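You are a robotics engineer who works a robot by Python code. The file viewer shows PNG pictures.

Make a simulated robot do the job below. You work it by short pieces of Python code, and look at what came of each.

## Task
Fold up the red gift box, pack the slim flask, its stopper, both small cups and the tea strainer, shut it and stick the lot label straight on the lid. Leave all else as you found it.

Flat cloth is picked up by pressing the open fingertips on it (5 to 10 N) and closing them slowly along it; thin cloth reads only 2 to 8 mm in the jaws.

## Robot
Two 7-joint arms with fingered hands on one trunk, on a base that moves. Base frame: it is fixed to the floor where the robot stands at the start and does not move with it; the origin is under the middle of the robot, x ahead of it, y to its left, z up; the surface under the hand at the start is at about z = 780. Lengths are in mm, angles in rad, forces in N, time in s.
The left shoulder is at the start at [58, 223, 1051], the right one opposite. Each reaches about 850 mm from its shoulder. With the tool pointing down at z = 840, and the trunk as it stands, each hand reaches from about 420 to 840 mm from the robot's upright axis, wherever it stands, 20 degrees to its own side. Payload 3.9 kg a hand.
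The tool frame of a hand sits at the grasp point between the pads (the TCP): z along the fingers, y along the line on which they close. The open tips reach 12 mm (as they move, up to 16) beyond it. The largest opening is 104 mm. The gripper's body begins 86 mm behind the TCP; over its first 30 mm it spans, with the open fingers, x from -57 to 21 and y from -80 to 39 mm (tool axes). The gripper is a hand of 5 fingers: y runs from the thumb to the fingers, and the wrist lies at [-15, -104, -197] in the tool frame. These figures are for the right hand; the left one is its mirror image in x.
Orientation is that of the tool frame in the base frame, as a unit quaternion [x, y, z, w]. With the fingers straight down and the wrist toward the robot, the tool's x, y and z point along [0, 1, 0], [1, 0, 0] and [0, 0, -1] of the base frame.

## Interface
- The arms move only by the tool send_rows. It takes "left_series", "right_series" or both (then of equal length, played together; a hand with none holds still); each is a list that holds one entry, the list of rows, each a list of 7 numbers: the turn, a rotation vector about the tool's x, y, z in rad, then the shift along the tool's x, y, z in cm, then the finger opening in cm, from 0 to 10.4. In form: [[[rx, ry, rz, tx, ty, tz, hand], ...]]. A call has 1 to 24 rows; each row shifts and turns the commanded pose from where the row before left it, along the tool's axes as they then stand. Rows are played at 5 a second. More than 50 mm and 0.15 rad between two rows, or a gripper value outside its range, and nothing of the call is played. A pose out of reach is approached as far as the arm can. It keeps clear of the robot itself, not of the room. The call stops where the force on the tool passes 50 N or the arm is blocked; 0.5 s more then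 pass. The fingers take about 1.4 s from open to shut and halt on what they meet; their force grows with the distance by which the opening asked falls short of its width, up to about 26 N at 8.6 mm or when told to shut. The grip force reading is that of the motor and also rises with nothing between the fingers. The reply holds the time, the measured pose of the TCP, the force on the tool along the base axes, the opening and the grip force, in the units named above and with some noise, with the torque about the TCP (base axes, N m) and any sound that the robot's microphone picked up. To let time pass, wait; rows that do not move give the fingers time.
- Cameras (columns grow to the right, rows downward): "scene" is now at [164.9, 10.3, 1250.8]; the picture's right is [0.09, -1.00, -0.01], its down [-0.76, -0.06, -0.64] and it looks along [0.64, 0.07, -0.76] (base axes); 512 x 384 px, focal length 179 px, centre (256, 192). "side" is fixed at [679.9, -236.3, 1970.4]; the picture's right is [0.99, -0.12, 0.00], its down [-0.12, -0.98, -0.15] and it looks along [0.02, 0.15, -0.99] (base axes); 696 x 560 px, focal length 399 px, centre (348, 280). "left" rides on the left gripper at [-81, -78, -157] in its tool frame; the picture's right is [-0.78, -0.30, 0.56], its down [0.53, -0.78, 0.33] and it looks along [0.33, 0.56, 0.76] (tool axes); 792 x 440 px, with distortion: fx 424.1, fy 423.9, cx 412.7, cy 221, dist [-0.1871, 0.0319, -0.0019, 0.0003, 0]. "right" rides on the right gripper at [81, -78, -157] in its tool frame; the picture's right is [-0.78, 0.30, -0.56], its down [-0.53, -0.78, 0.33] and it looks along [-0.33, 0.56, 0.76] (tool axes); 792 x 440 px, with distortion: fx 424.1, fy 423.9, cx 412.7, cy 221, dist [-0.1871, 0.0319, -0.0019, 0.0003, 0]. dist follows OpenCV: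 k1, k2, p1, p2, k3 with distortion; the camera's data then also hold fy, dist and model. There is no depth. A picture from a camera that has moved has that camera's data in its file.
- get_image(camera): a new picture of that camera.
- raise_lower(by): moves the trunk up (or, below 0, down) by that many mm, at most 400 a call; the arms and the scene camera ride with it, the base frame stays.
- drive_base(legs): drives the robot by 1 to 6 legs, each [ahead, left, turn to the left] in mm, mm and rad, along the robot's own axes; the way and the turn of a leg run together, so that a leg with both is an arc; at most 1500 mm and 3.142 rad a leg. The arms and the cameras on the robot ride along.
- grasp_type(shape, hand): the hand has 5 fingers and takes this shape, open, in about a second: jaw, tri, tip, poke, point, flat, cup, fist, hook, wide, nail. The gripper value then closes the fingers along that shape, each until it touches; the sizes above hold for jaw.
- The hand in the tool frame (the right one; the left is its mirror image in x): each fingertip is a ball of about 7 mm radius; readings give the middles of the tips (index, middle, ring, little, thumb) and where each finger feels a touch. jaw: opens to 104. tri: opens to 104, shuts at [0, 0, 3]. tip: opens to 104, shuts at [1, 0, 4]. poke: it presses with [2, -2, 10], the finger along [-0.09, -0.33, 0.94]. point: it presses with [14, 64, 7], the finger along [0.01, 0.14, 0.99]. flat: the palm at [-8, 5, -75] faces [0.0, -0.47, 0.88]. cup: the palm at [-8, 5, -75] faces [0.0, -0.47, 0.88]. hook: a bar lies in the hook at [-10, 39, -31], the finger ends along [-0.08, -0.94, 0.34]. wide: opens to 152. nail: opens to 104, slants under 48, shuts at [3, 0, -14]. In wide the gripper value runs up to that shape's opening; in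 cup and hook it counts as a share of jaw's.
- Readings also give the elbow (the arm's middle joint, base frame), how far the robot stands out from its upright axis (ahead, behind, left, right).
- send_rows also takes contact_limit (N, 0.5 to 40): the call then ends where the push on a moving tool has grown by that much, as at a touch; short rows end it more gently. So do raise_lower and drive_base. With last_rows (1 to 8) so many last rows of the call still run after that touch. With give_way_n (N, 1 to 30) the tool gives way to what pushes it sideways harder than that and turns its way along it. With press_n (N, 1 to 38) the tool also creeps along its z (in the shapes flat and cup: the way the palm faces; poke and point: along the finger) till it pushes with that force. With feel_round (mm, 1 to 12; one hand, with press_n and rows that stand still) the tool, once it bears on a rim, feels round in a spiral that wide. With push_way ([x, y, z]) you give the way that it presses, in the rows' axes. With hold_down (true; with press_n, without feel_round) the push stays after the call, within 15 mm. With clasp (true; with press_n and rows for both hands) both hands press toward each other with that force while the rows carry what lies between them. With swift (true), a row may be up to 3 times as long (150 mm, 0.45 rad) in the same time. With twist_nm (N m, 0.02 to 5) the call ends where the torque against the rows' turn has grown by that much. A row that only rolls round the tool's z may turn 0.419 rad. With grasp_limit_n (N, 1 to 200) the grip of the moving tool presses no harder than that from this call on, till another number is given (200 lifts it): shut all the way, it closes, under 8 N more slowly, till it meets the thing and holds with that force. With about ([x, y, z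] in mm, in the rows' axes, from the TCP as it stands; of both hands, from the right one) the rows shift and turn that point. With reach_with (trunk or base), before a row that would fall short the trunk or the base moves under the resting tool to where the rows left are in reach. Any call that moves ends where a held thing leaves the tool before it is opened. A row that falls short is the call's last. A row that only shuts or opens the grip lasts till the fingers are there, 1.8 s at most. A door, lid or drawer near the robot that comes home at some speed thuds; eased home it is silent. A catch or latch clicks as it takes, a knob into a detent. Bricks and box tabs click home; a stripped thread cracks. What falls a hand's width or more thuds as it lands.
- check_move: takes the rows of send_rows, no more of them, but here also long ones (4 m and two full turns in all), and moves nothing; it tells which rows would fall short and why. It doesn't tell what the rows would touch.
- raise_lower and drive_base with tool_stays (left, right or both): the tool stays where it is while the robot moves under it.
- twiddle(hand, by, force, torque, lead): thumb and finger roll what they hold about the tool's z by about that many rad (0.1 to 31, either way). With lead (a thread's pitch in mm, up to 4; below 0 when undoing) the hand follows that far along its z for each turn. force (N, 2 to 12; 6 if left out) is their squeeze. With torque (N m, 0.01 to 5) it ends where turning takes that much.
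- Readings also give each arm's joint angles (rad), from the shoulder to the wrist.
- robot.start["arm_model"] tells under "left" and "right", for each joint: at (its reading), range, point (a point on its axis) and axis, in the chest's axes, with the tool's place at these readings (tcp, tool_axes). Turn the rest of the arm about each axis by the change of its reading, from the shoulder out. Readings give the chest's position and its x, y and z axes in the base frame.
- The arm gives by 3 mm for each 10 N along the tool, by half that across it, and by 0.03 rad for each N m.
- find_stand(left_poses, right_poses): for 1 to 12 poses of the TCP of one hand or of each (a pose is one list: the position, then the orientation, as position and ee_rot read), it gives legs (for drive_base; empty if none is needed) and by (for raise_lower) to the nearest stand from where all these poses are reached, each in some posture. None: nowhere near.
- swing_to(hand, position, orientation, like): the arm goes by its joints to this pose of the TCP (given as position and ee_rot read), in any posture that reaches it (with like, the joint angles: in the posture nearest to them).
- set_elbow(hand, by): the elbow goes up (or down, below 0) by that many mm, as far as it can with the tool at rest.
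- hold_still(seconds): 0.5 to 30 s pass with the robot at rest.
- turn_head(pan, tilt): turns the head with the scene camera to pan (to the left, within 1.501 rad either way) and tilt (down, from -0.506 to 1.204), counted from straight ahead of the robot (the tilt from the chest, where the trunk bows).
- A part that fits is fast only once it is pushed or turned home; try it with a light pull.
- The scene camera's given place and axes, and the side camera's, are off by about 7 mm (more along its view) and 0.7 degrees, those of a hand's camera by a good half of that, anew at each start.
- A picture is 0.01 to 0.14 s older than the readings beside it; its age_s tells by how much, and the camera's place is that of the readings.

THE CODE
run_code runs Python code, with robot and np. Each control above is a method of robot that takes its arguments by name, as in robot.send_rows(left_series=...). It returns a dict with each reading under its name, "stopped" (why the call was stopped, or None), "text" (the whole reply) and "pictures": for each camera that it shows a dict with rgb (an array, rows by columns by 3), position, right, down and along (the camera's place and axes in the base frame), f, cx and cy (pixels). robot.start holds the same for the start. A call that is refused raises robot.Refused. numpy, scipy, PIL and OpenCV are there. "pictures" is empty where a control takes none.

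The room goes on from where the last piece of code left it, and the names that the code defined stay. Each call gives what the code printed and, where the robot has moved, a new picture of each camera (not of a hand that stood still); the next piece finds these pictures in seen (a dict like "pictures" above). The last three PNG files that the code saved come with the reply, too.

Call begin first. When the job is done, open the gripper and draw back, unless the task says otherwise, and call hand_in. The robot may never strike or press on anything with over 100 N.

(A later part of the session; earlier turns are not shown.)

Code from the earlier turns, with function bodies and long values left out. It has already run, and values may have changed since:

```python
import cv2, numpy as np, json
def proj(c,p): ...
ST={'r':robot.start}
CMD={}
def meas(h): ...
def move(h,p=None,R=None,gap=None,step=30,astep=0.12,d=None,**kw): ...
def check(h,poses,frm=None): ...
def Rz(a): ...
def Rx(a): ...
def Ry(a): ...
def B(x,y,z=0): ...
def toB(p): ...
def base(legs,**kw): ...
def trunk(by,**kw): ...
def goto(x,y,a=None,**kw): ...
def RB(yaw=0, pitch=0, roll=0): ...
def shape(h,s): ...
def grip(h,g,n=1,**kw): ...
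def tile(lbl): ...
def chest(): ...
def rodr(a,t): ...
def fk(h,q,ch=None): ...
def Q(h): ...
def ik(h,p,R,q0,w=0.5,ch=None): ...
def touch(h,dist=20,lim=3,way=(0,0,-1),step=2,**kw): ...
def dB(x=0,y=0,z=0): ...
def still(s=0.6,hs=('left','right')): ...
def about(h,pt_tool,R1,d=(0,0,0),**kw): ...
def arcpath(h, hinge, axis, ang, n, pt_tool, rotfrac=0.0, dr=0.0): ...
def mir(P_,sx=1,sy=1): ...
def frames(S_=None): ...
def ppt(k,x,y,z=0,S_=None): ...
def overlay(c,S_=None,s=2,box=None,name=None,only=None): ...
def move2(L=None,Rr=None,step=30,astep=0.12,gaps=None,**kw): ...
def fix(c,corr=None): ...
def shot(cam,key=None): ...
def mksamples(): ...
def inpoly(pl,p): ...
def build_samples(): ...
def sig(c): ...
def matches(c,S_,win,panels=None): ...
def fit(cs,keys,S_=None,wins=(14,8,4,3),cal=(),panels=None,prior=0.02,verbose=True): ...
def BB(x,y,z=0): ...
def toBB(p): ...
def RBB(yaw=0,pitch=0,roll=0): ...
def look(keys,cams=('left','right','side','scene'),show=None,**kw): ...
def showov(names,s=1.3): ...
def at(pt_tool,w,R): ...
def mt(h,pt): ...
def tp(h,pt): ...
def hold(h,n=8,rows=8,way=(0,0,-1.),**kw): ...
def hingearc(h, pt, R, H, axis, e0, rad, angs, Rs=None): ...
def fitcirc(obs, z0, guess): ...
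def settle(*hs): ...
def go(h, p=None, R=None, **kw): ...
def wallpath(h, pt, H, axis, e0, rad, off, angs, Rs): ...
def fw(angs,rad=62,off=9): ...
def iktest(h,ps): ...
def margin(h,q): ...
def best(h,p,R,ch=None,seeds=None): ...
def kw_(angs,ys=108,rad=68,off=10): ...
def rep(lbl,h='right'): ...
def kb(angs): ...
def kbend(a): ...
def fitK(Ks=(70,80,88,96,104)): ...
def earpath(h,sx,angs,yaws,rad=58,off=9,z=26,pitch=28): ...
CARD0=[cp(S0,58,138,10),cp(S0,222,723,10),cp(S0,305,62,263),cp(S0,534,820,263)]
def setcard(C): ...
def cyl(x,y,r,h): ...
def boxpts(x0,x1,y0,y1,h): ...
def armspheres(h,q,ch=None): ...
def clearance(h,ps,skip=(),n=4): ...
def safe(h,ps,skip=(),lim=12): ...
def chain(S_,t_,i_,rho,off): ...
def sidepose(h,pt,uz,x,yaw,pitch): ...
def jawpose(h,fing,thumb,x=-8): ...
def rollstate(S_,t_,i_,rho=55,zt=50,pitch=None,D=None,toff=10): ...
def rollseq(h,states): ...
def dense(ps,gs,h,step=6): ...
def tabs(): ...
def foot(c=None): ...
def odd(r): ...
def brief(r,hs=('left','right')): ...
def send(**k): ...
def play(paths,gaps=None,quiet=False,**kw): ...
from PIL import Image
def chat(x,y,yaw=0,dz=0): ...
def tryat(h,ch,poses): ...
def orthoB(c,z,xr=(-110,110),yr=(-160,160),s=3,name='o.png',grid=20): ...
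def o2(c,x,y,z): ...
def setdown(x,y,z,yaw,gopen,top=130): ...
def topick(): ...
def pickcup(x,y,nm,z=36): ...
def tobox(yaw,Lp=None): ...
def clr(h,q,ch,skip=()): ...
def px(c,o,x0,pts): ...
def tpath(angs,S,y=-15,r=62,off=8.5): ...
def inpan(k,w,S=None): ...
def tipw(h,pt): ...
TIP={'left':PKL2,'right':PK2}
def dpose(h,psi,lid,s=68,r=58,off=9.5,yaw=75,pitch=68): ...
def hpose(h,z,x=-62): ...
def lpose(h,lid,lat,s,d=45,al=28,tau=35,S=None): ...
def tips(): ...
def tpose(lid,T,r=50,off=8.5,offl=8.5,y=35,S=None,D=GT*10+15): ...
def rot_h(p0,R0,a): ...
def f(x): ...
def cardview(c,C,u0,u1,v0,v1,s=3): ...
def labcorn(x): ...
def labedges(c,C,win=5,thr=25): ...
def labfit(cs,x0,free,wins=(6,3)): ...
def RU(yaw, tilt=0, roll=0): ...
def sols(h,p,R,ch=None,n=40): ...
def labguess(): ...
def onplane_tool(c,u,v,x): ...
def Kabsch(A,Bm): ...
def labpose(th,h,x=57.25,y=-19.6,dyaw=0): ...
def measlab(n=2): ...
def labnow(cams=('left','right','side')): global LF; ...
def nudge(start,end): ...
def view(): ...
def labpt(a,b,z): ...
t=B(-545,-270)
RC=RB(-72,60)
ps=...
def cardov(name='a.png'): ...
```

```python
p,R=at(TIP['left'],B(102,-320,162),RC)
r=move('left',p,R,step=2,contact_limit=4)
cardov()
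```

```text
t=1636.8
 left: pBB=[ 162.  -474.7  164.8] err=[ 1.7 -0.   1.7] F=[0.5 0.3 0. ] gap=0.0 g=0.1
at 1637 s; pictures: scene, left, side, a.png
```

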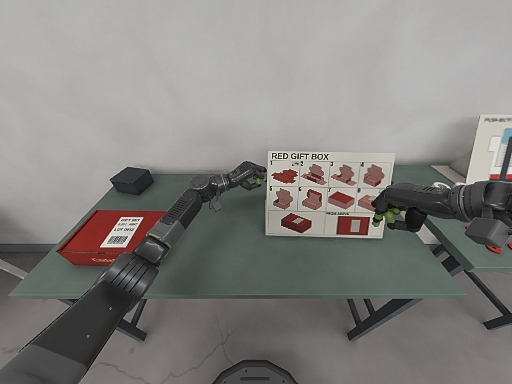

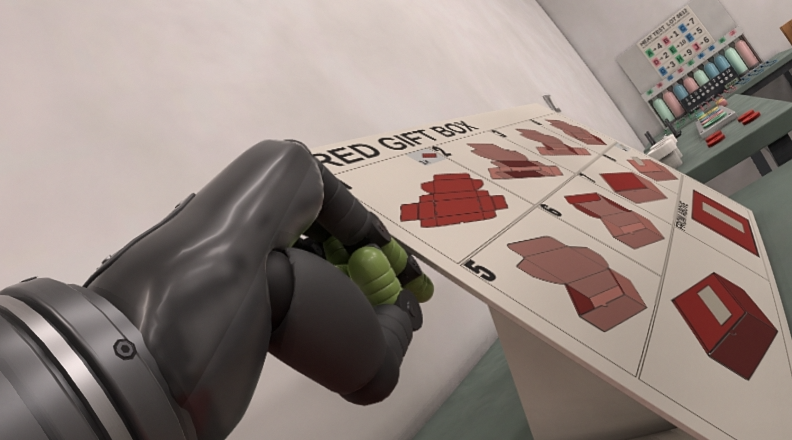

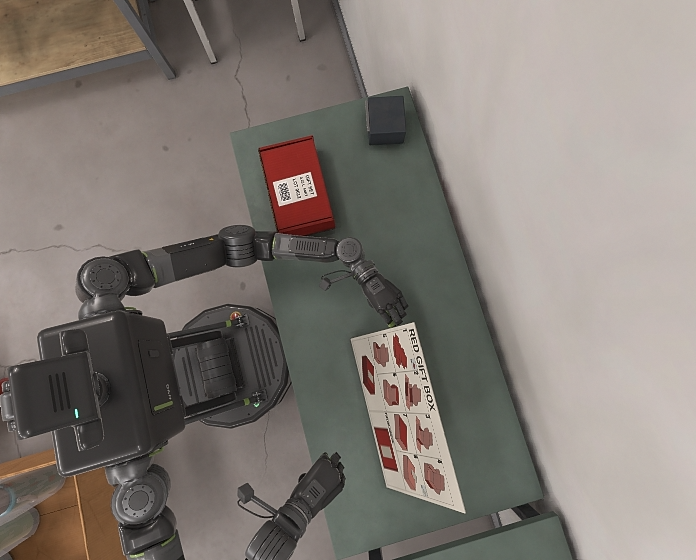

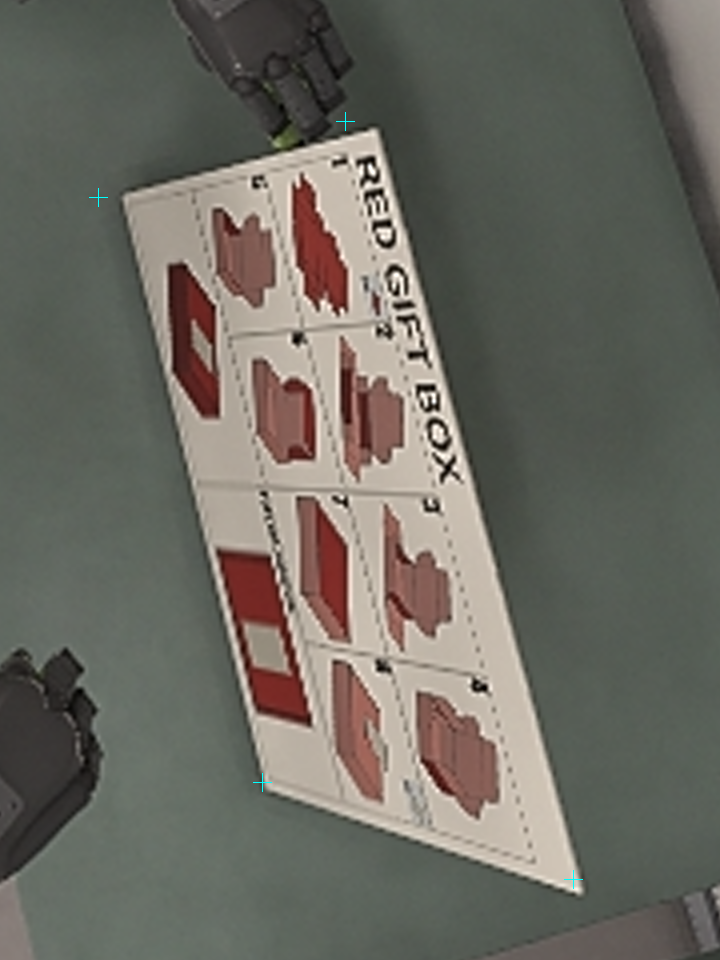

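```python
p,R=at(TIP['left'],B(85,-319,162),RC)
r=move('left',p,R,step=2,contact_limit=4)
cardov()
```

```text
t=1639.2
 left: pBB=[ 144.  -473.4  164.5] err=[0.7 0.9 1.4] F=[ 0.2  0.3 -0.1] gap=0.0 g=0.1
  | left_touch: [[-9.2, 7.1, -4.3], -, -, -, -]
at 1639 s; pictures: scene, left, side, a.png
```

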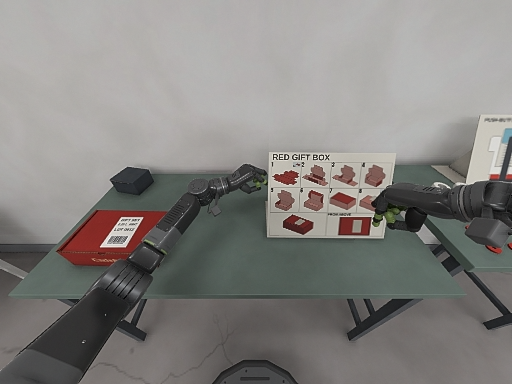

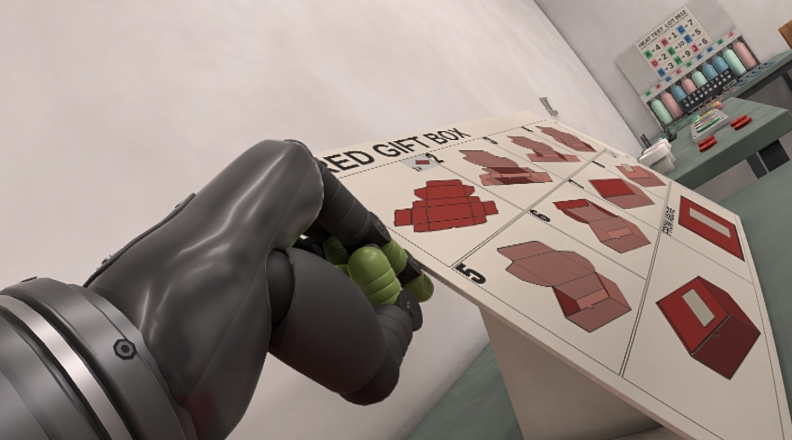

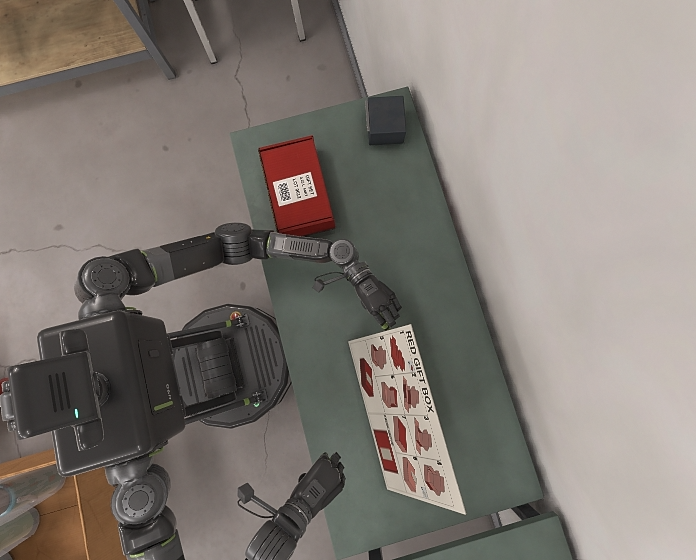

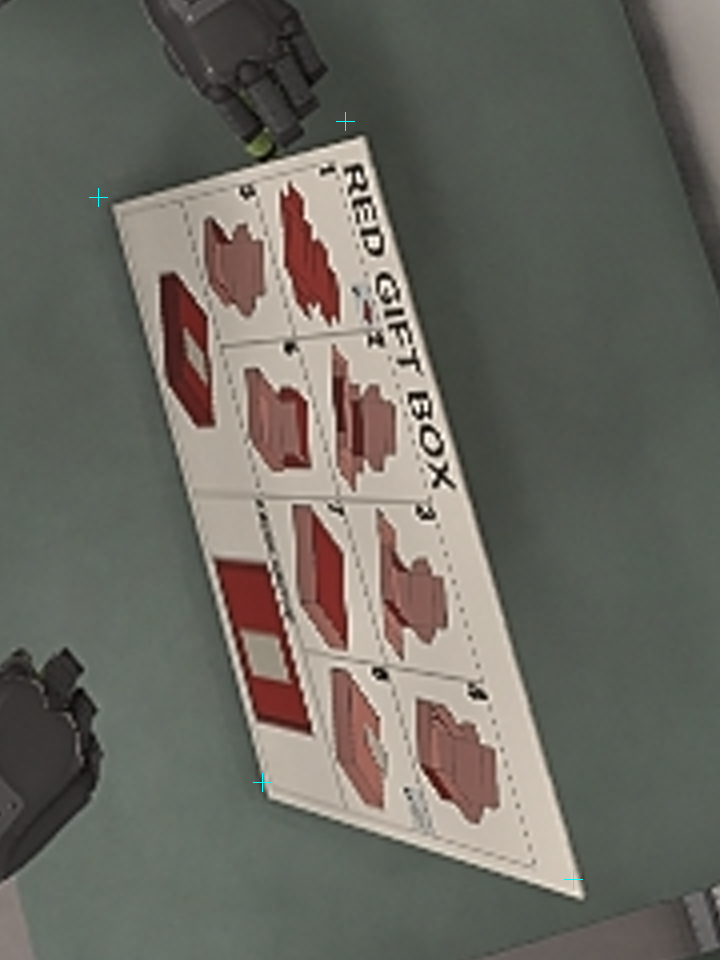

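```python
p,R=at(TIP['left'],B(93,-312,162),RC); move('left',p,R,step=4,contact_limit=4,quiet=True)
p,R=at(TIP['left'],B(95,-262,165),RC); move('left',p,R,step=8,contact_limit=4,quiet=True)
p0,R0=at(TIP['left'],B(70,-200,240),RB(-60,45))
safe('left',[(p0,R0)],lim=10)
move('left',p0,R0,step=20)
cardov()
print(toB(CMD['right'][0]), ST['r']['robot x, y, heading'])
print({k:v for k,v in ST['r'].items() if k not in('pictures','text')})
```

```text
left every row is in reach {'box': 63}
t=1644.4
 left: pBB=[ 124.8 -356.2  244.5] err=[ 0.5 -0.1  2.5] F=[-0.   0.6  0.1] gap=0.0 g=0.1
[-142.9  -551.82  230.3 ] [148.9, -270.8, 0.151]
{'stopped': None, 'time_s': 1644.4, 'left_position': [741.9, -104.3, 1024.5], 'left_ee_rot': [0.871, 0.306, 0.125, 0.363], 'left_contact_force': [-0.1, 0.6, 0.1], 'left_ft_torque': [0.01, 0.04, -0.01], 'left_finger_gap': 0.0, 'left_gripper_force': 0.1, 'left_shape': 'poke', 'left_fingertips': [[-3.1, 1.5, 3.0], [9.0, -3.2, -47.2], [25.3, -6.8, -55.5], [36.7, -9.1, -62.4], [-7.0, -2.1, -40.8]], 'left_joint angles': [1.197, 0.719, -0.895, 1.536, 1.953, -0.609, -0.719], 'left_elbow': [355.4, 189.2, 1005.4], 'right_position': [586.1, -489.6, 1008.8], 'right_ee_rot': [0.434, 0.897, 0.08, 0.037], 'right_contact_force': [0.5, -0.2, -0.3], 'right_ft_torque': [-0.02, 0.01, -0.02], 'right_finger_gap': 0.0, 'right_gripper_force': 0.0, 'right_shape': 'poke', 'right_fingertips': [[2.4, 1.2, 3.0], [-8.6, -4.2, -46.6], [-25.5, -7.5, -55.1], [-37.1, -8.4, -60.8], [6.9, -2.9, -40.6]], 'right_joint angles': [1.312, 1.555, -0.906, 2.295, 1.569, -1.007, 0.279], 'right_elbow': [293.6, -806.3, 1110.9], "left joints allow a turn about the tool's z of": [2.443, -0.175], 'trunk travel left (down, up)': [-227.0, 164.0], 'robot x, y, heading': [148.9, -270.8, 0.151], 'stands out':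 [654.0, 404.0, 506.0, 619.0], 'chest position': [148.0, -271.6, 1112.5], 'chest axes': [[0.984, 0.1486, -0.0985], [-0.1492, 0.9888, 0.0007], [0.0975, 0.014, 0.9951]], 'head pan, tilt': [-0.002, 0.602]}
at 1644 s; pictures: scene, left, side, a.png
```

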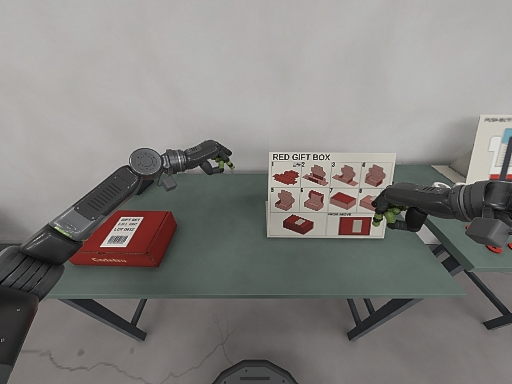

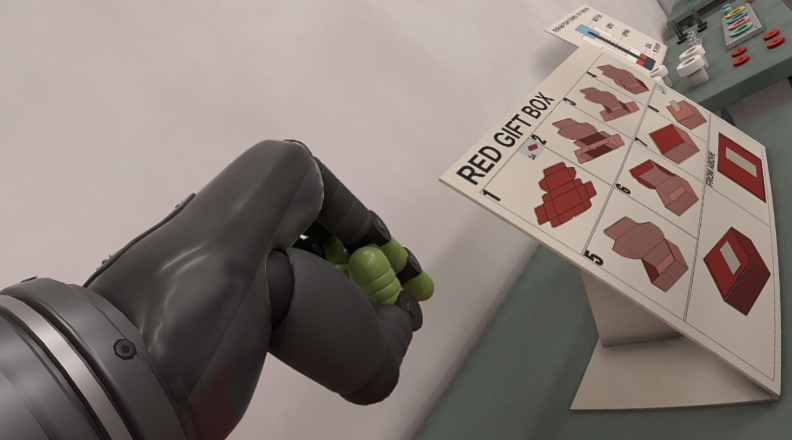

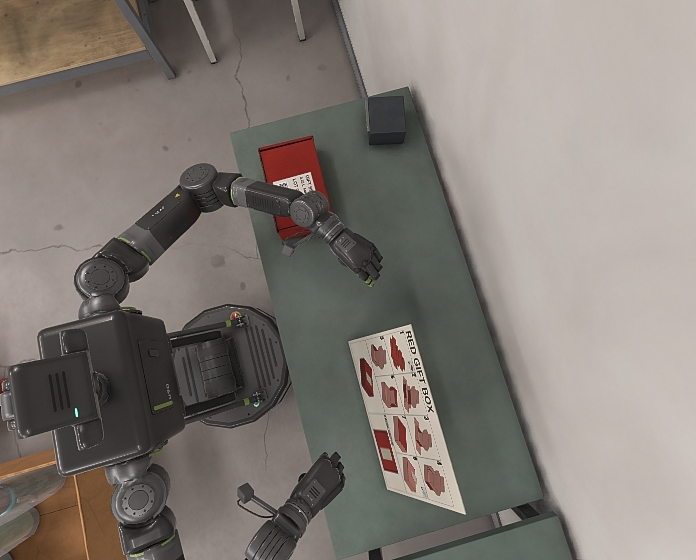

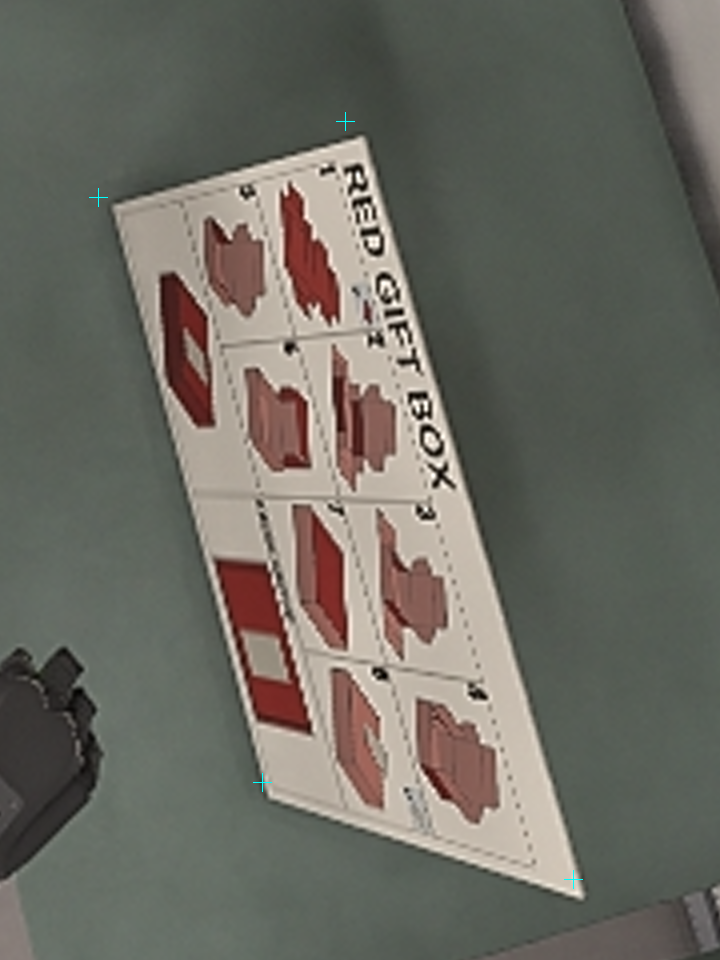

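```python
pl=(B(-110,-60,290),RB(-30,20))
safe('left',[pl],lim=20)
move('left',*pl,step=25,quiet=True)
pr=(B(-145,-520,290),RB(30,15))
safe('right',[pr],lim=20)
move('right',*pr,step=25,quiet=True)
shape('left','jaw'); shape('right','jaw')
rep()
print(ST['r']['stands out'])
```

```text
left every row is in reach {}
right every row is in reach {}
Traceback (most recent call last):
  File "code183", line 8, in <module>
    rep()
    ~~~^^
TypeError: rep() missing 1 required positional argument: 'lbl'
at 1651 s; pictures: scene, right, left, side
```

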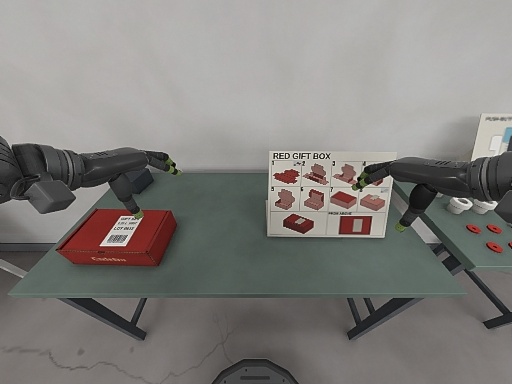

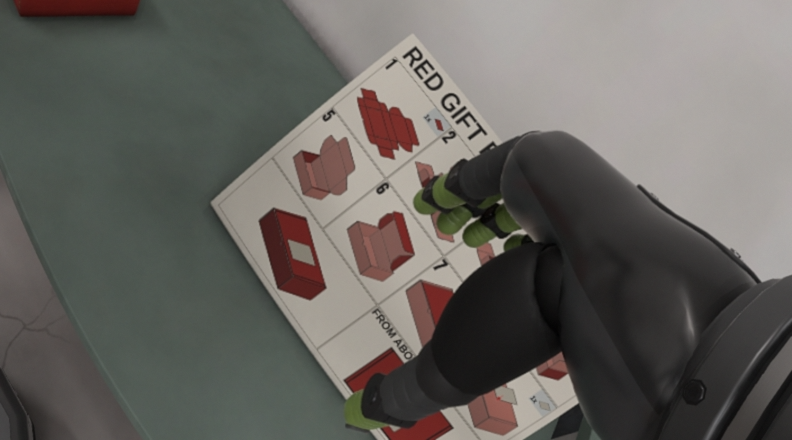

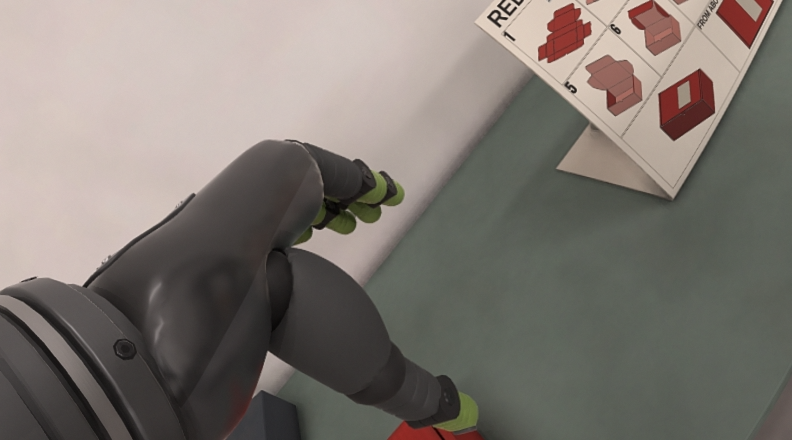

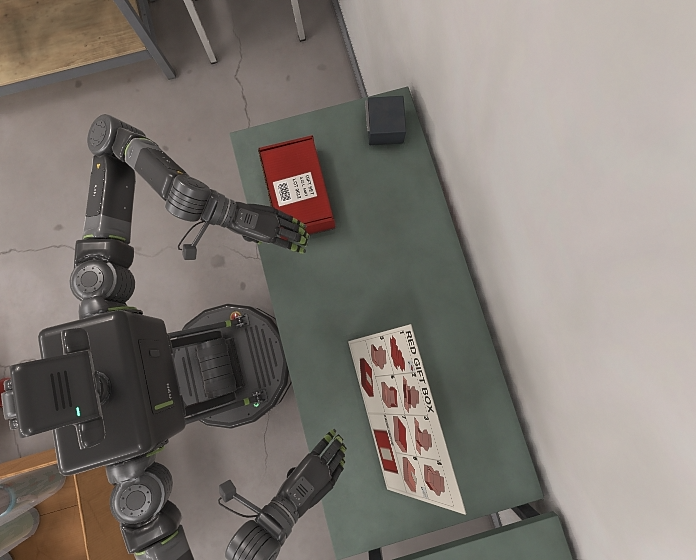

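```python
t=B(-560,-60,0); r=goto(t[0],t[1],contact_limit=8)
print(ST['r']['stopped'],ST['r']['robot x, y, heading'],ST['r']['stands out'])
if not ST['r']['stopped']:
    t=B(-700,60,0); r=goto(t[0],t[1],contact_limit=8)
    print(ST['r']['stopped'],ST['r']['robot x, y, heading'],ST['r']['stands out'])
print(toB(ST['r']['left_position']),toB(ST['r']['right_position']),ST['r']['left_finger_gap'],ST['r']['right_finger_gap'])
```

```text
t=1657.7
 left: pBB=[-85.2 -13.8 291.2] err=[0. 0. 0.] F=[0.1 0.2 0.6] gap=97.0 g=0.0
 right: pBB=[-103.8 -476.   290.1] err=[0. 0. 0.] F=[-0.4  0.1  0. ] gap=95.3 g=0.2
[97.6, -66.1, 0.153] [504.0, 405.0, 610.0, 617.0]
None [97.6, -66.1, 0.153] [504.0, 405.0, 610.0, 617.0]
t=1661.8
 left: pBB=[-228.   106.1  292.7] err=[0. 0. 0.] F=[-0.3 -0.3 -0.6] gap=97.0 g=0.1
 right: pBB=[-247.3 -356.7  289.9] err=[0. 0. 0.] F=[ 0.6 -0.2  0.5] gap=95.3 g=0.1
[-58.5, 36.1, 0.154] [503.0, 406.0, 610.0, 617.0]
None [-58.5, 36.1, 0.154] [503.0, 406.0, 610.0, 617.0]
[-268.98  275.62  292.7 ] [-301.72 -186.34  289.9 ] 97.0 95.3
at 1662 s; pictures: scene, right, left, side
```

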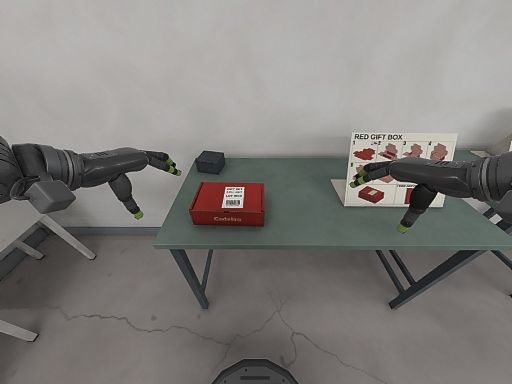

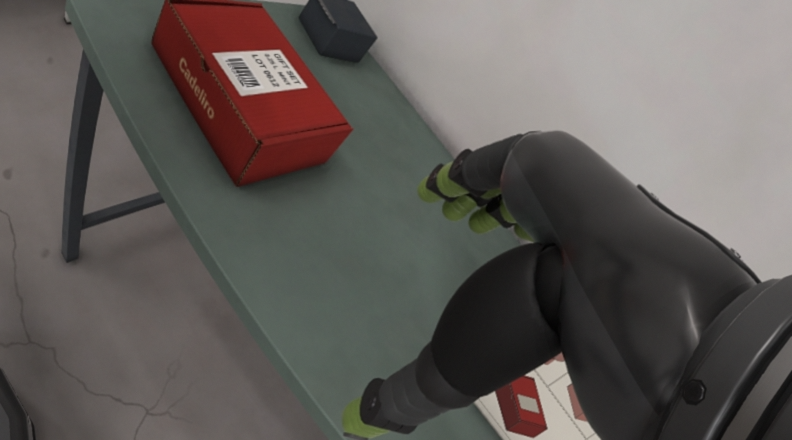

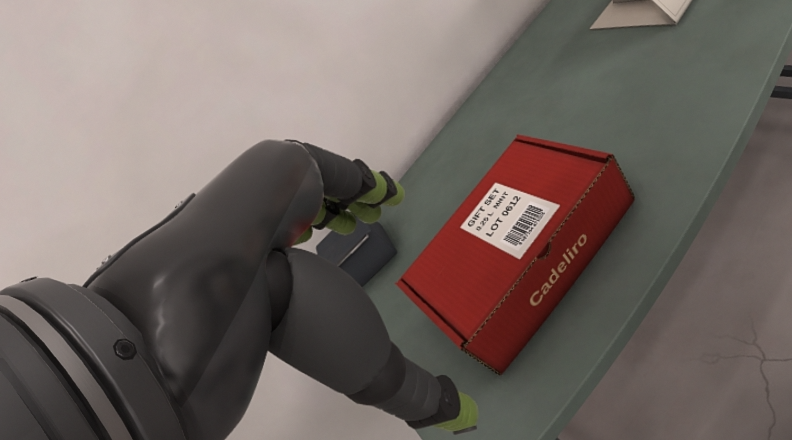

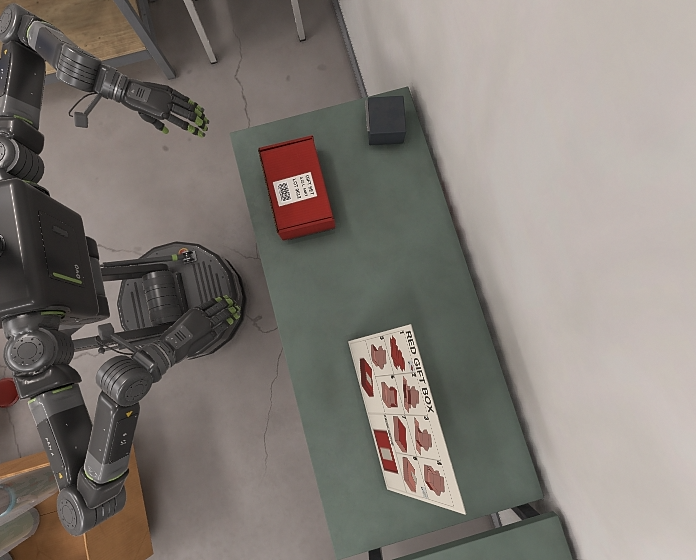

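```python
robot.hold_still(seconds=5)
c=shot('side'); s=robot.start['pictures']['side']['rgb']
Image.fromarray(np.hstack([s,c['rgb']])).save('a.png')
l=shot('left')['rgb']; r_=shot('right')['rgb']
a=cv2.resize(l[110:400,370:660],None,fx=2.5,fy=2.5,interpolation=cv2.INTER_CUBIC)
b=cv2.resize(r_[0:290,120:410],None,fx=2.5,fy=2.5,interpolation=cv2.INTER_CUBIC)
Image.fromarray(np.hstack([a,b])).save('b.png')
```

```text
at 1669 s; pictures: scene, side, a.png, b.png
```

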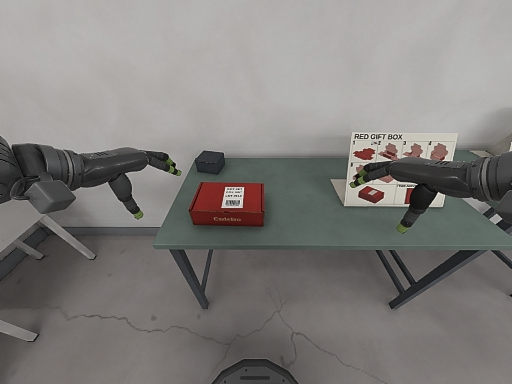

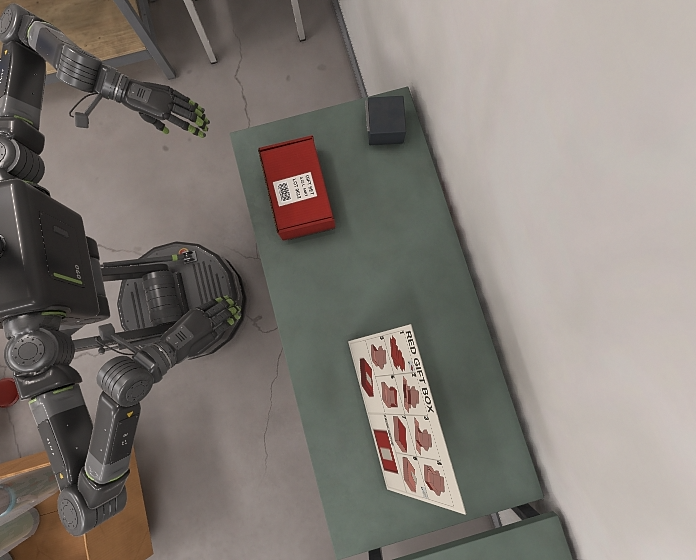

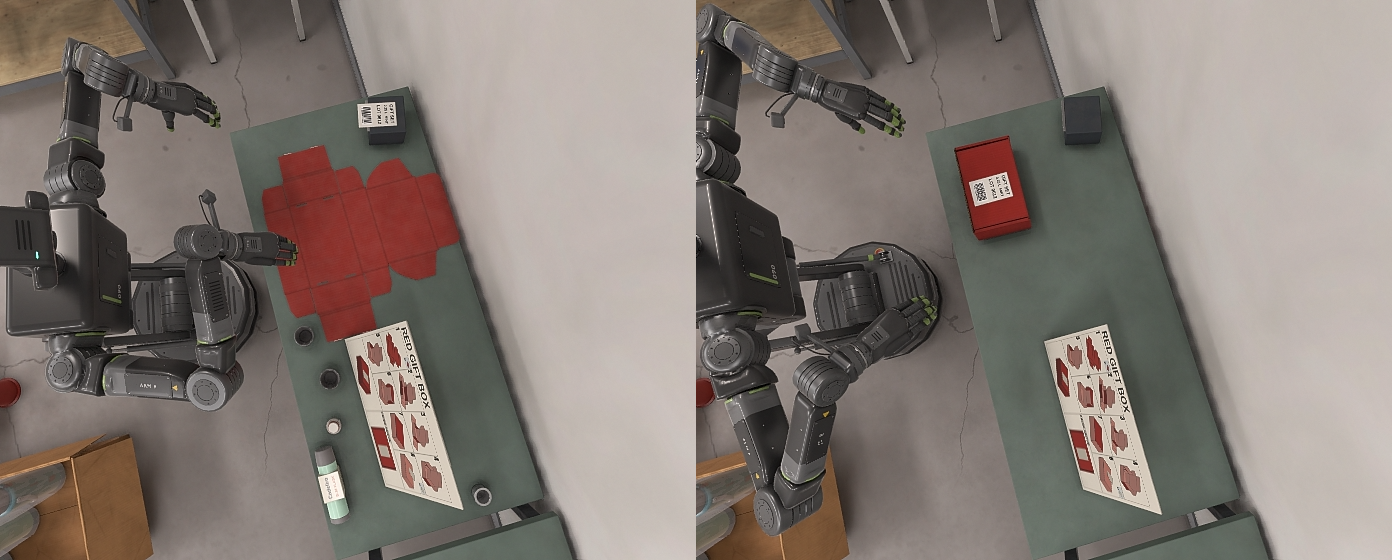

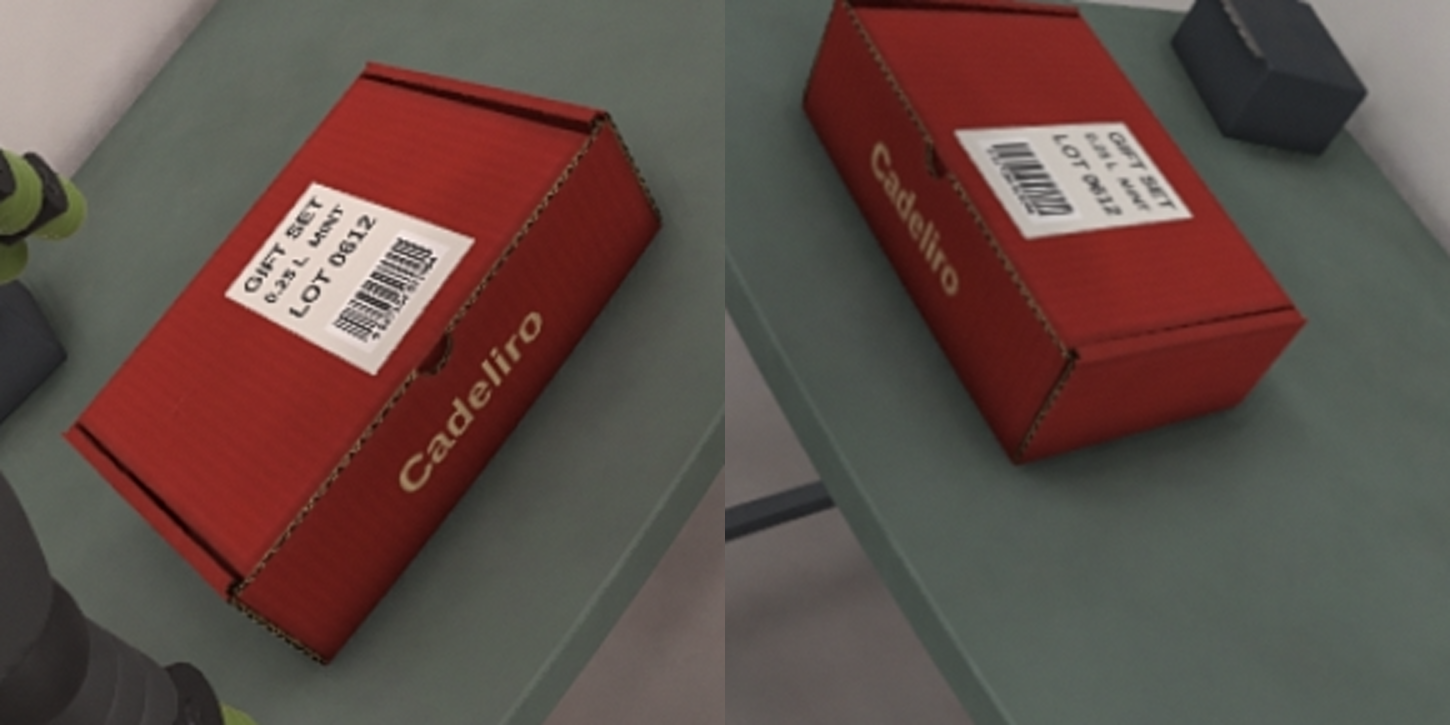

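Request:
hand_in()

```text
Handed in.
```

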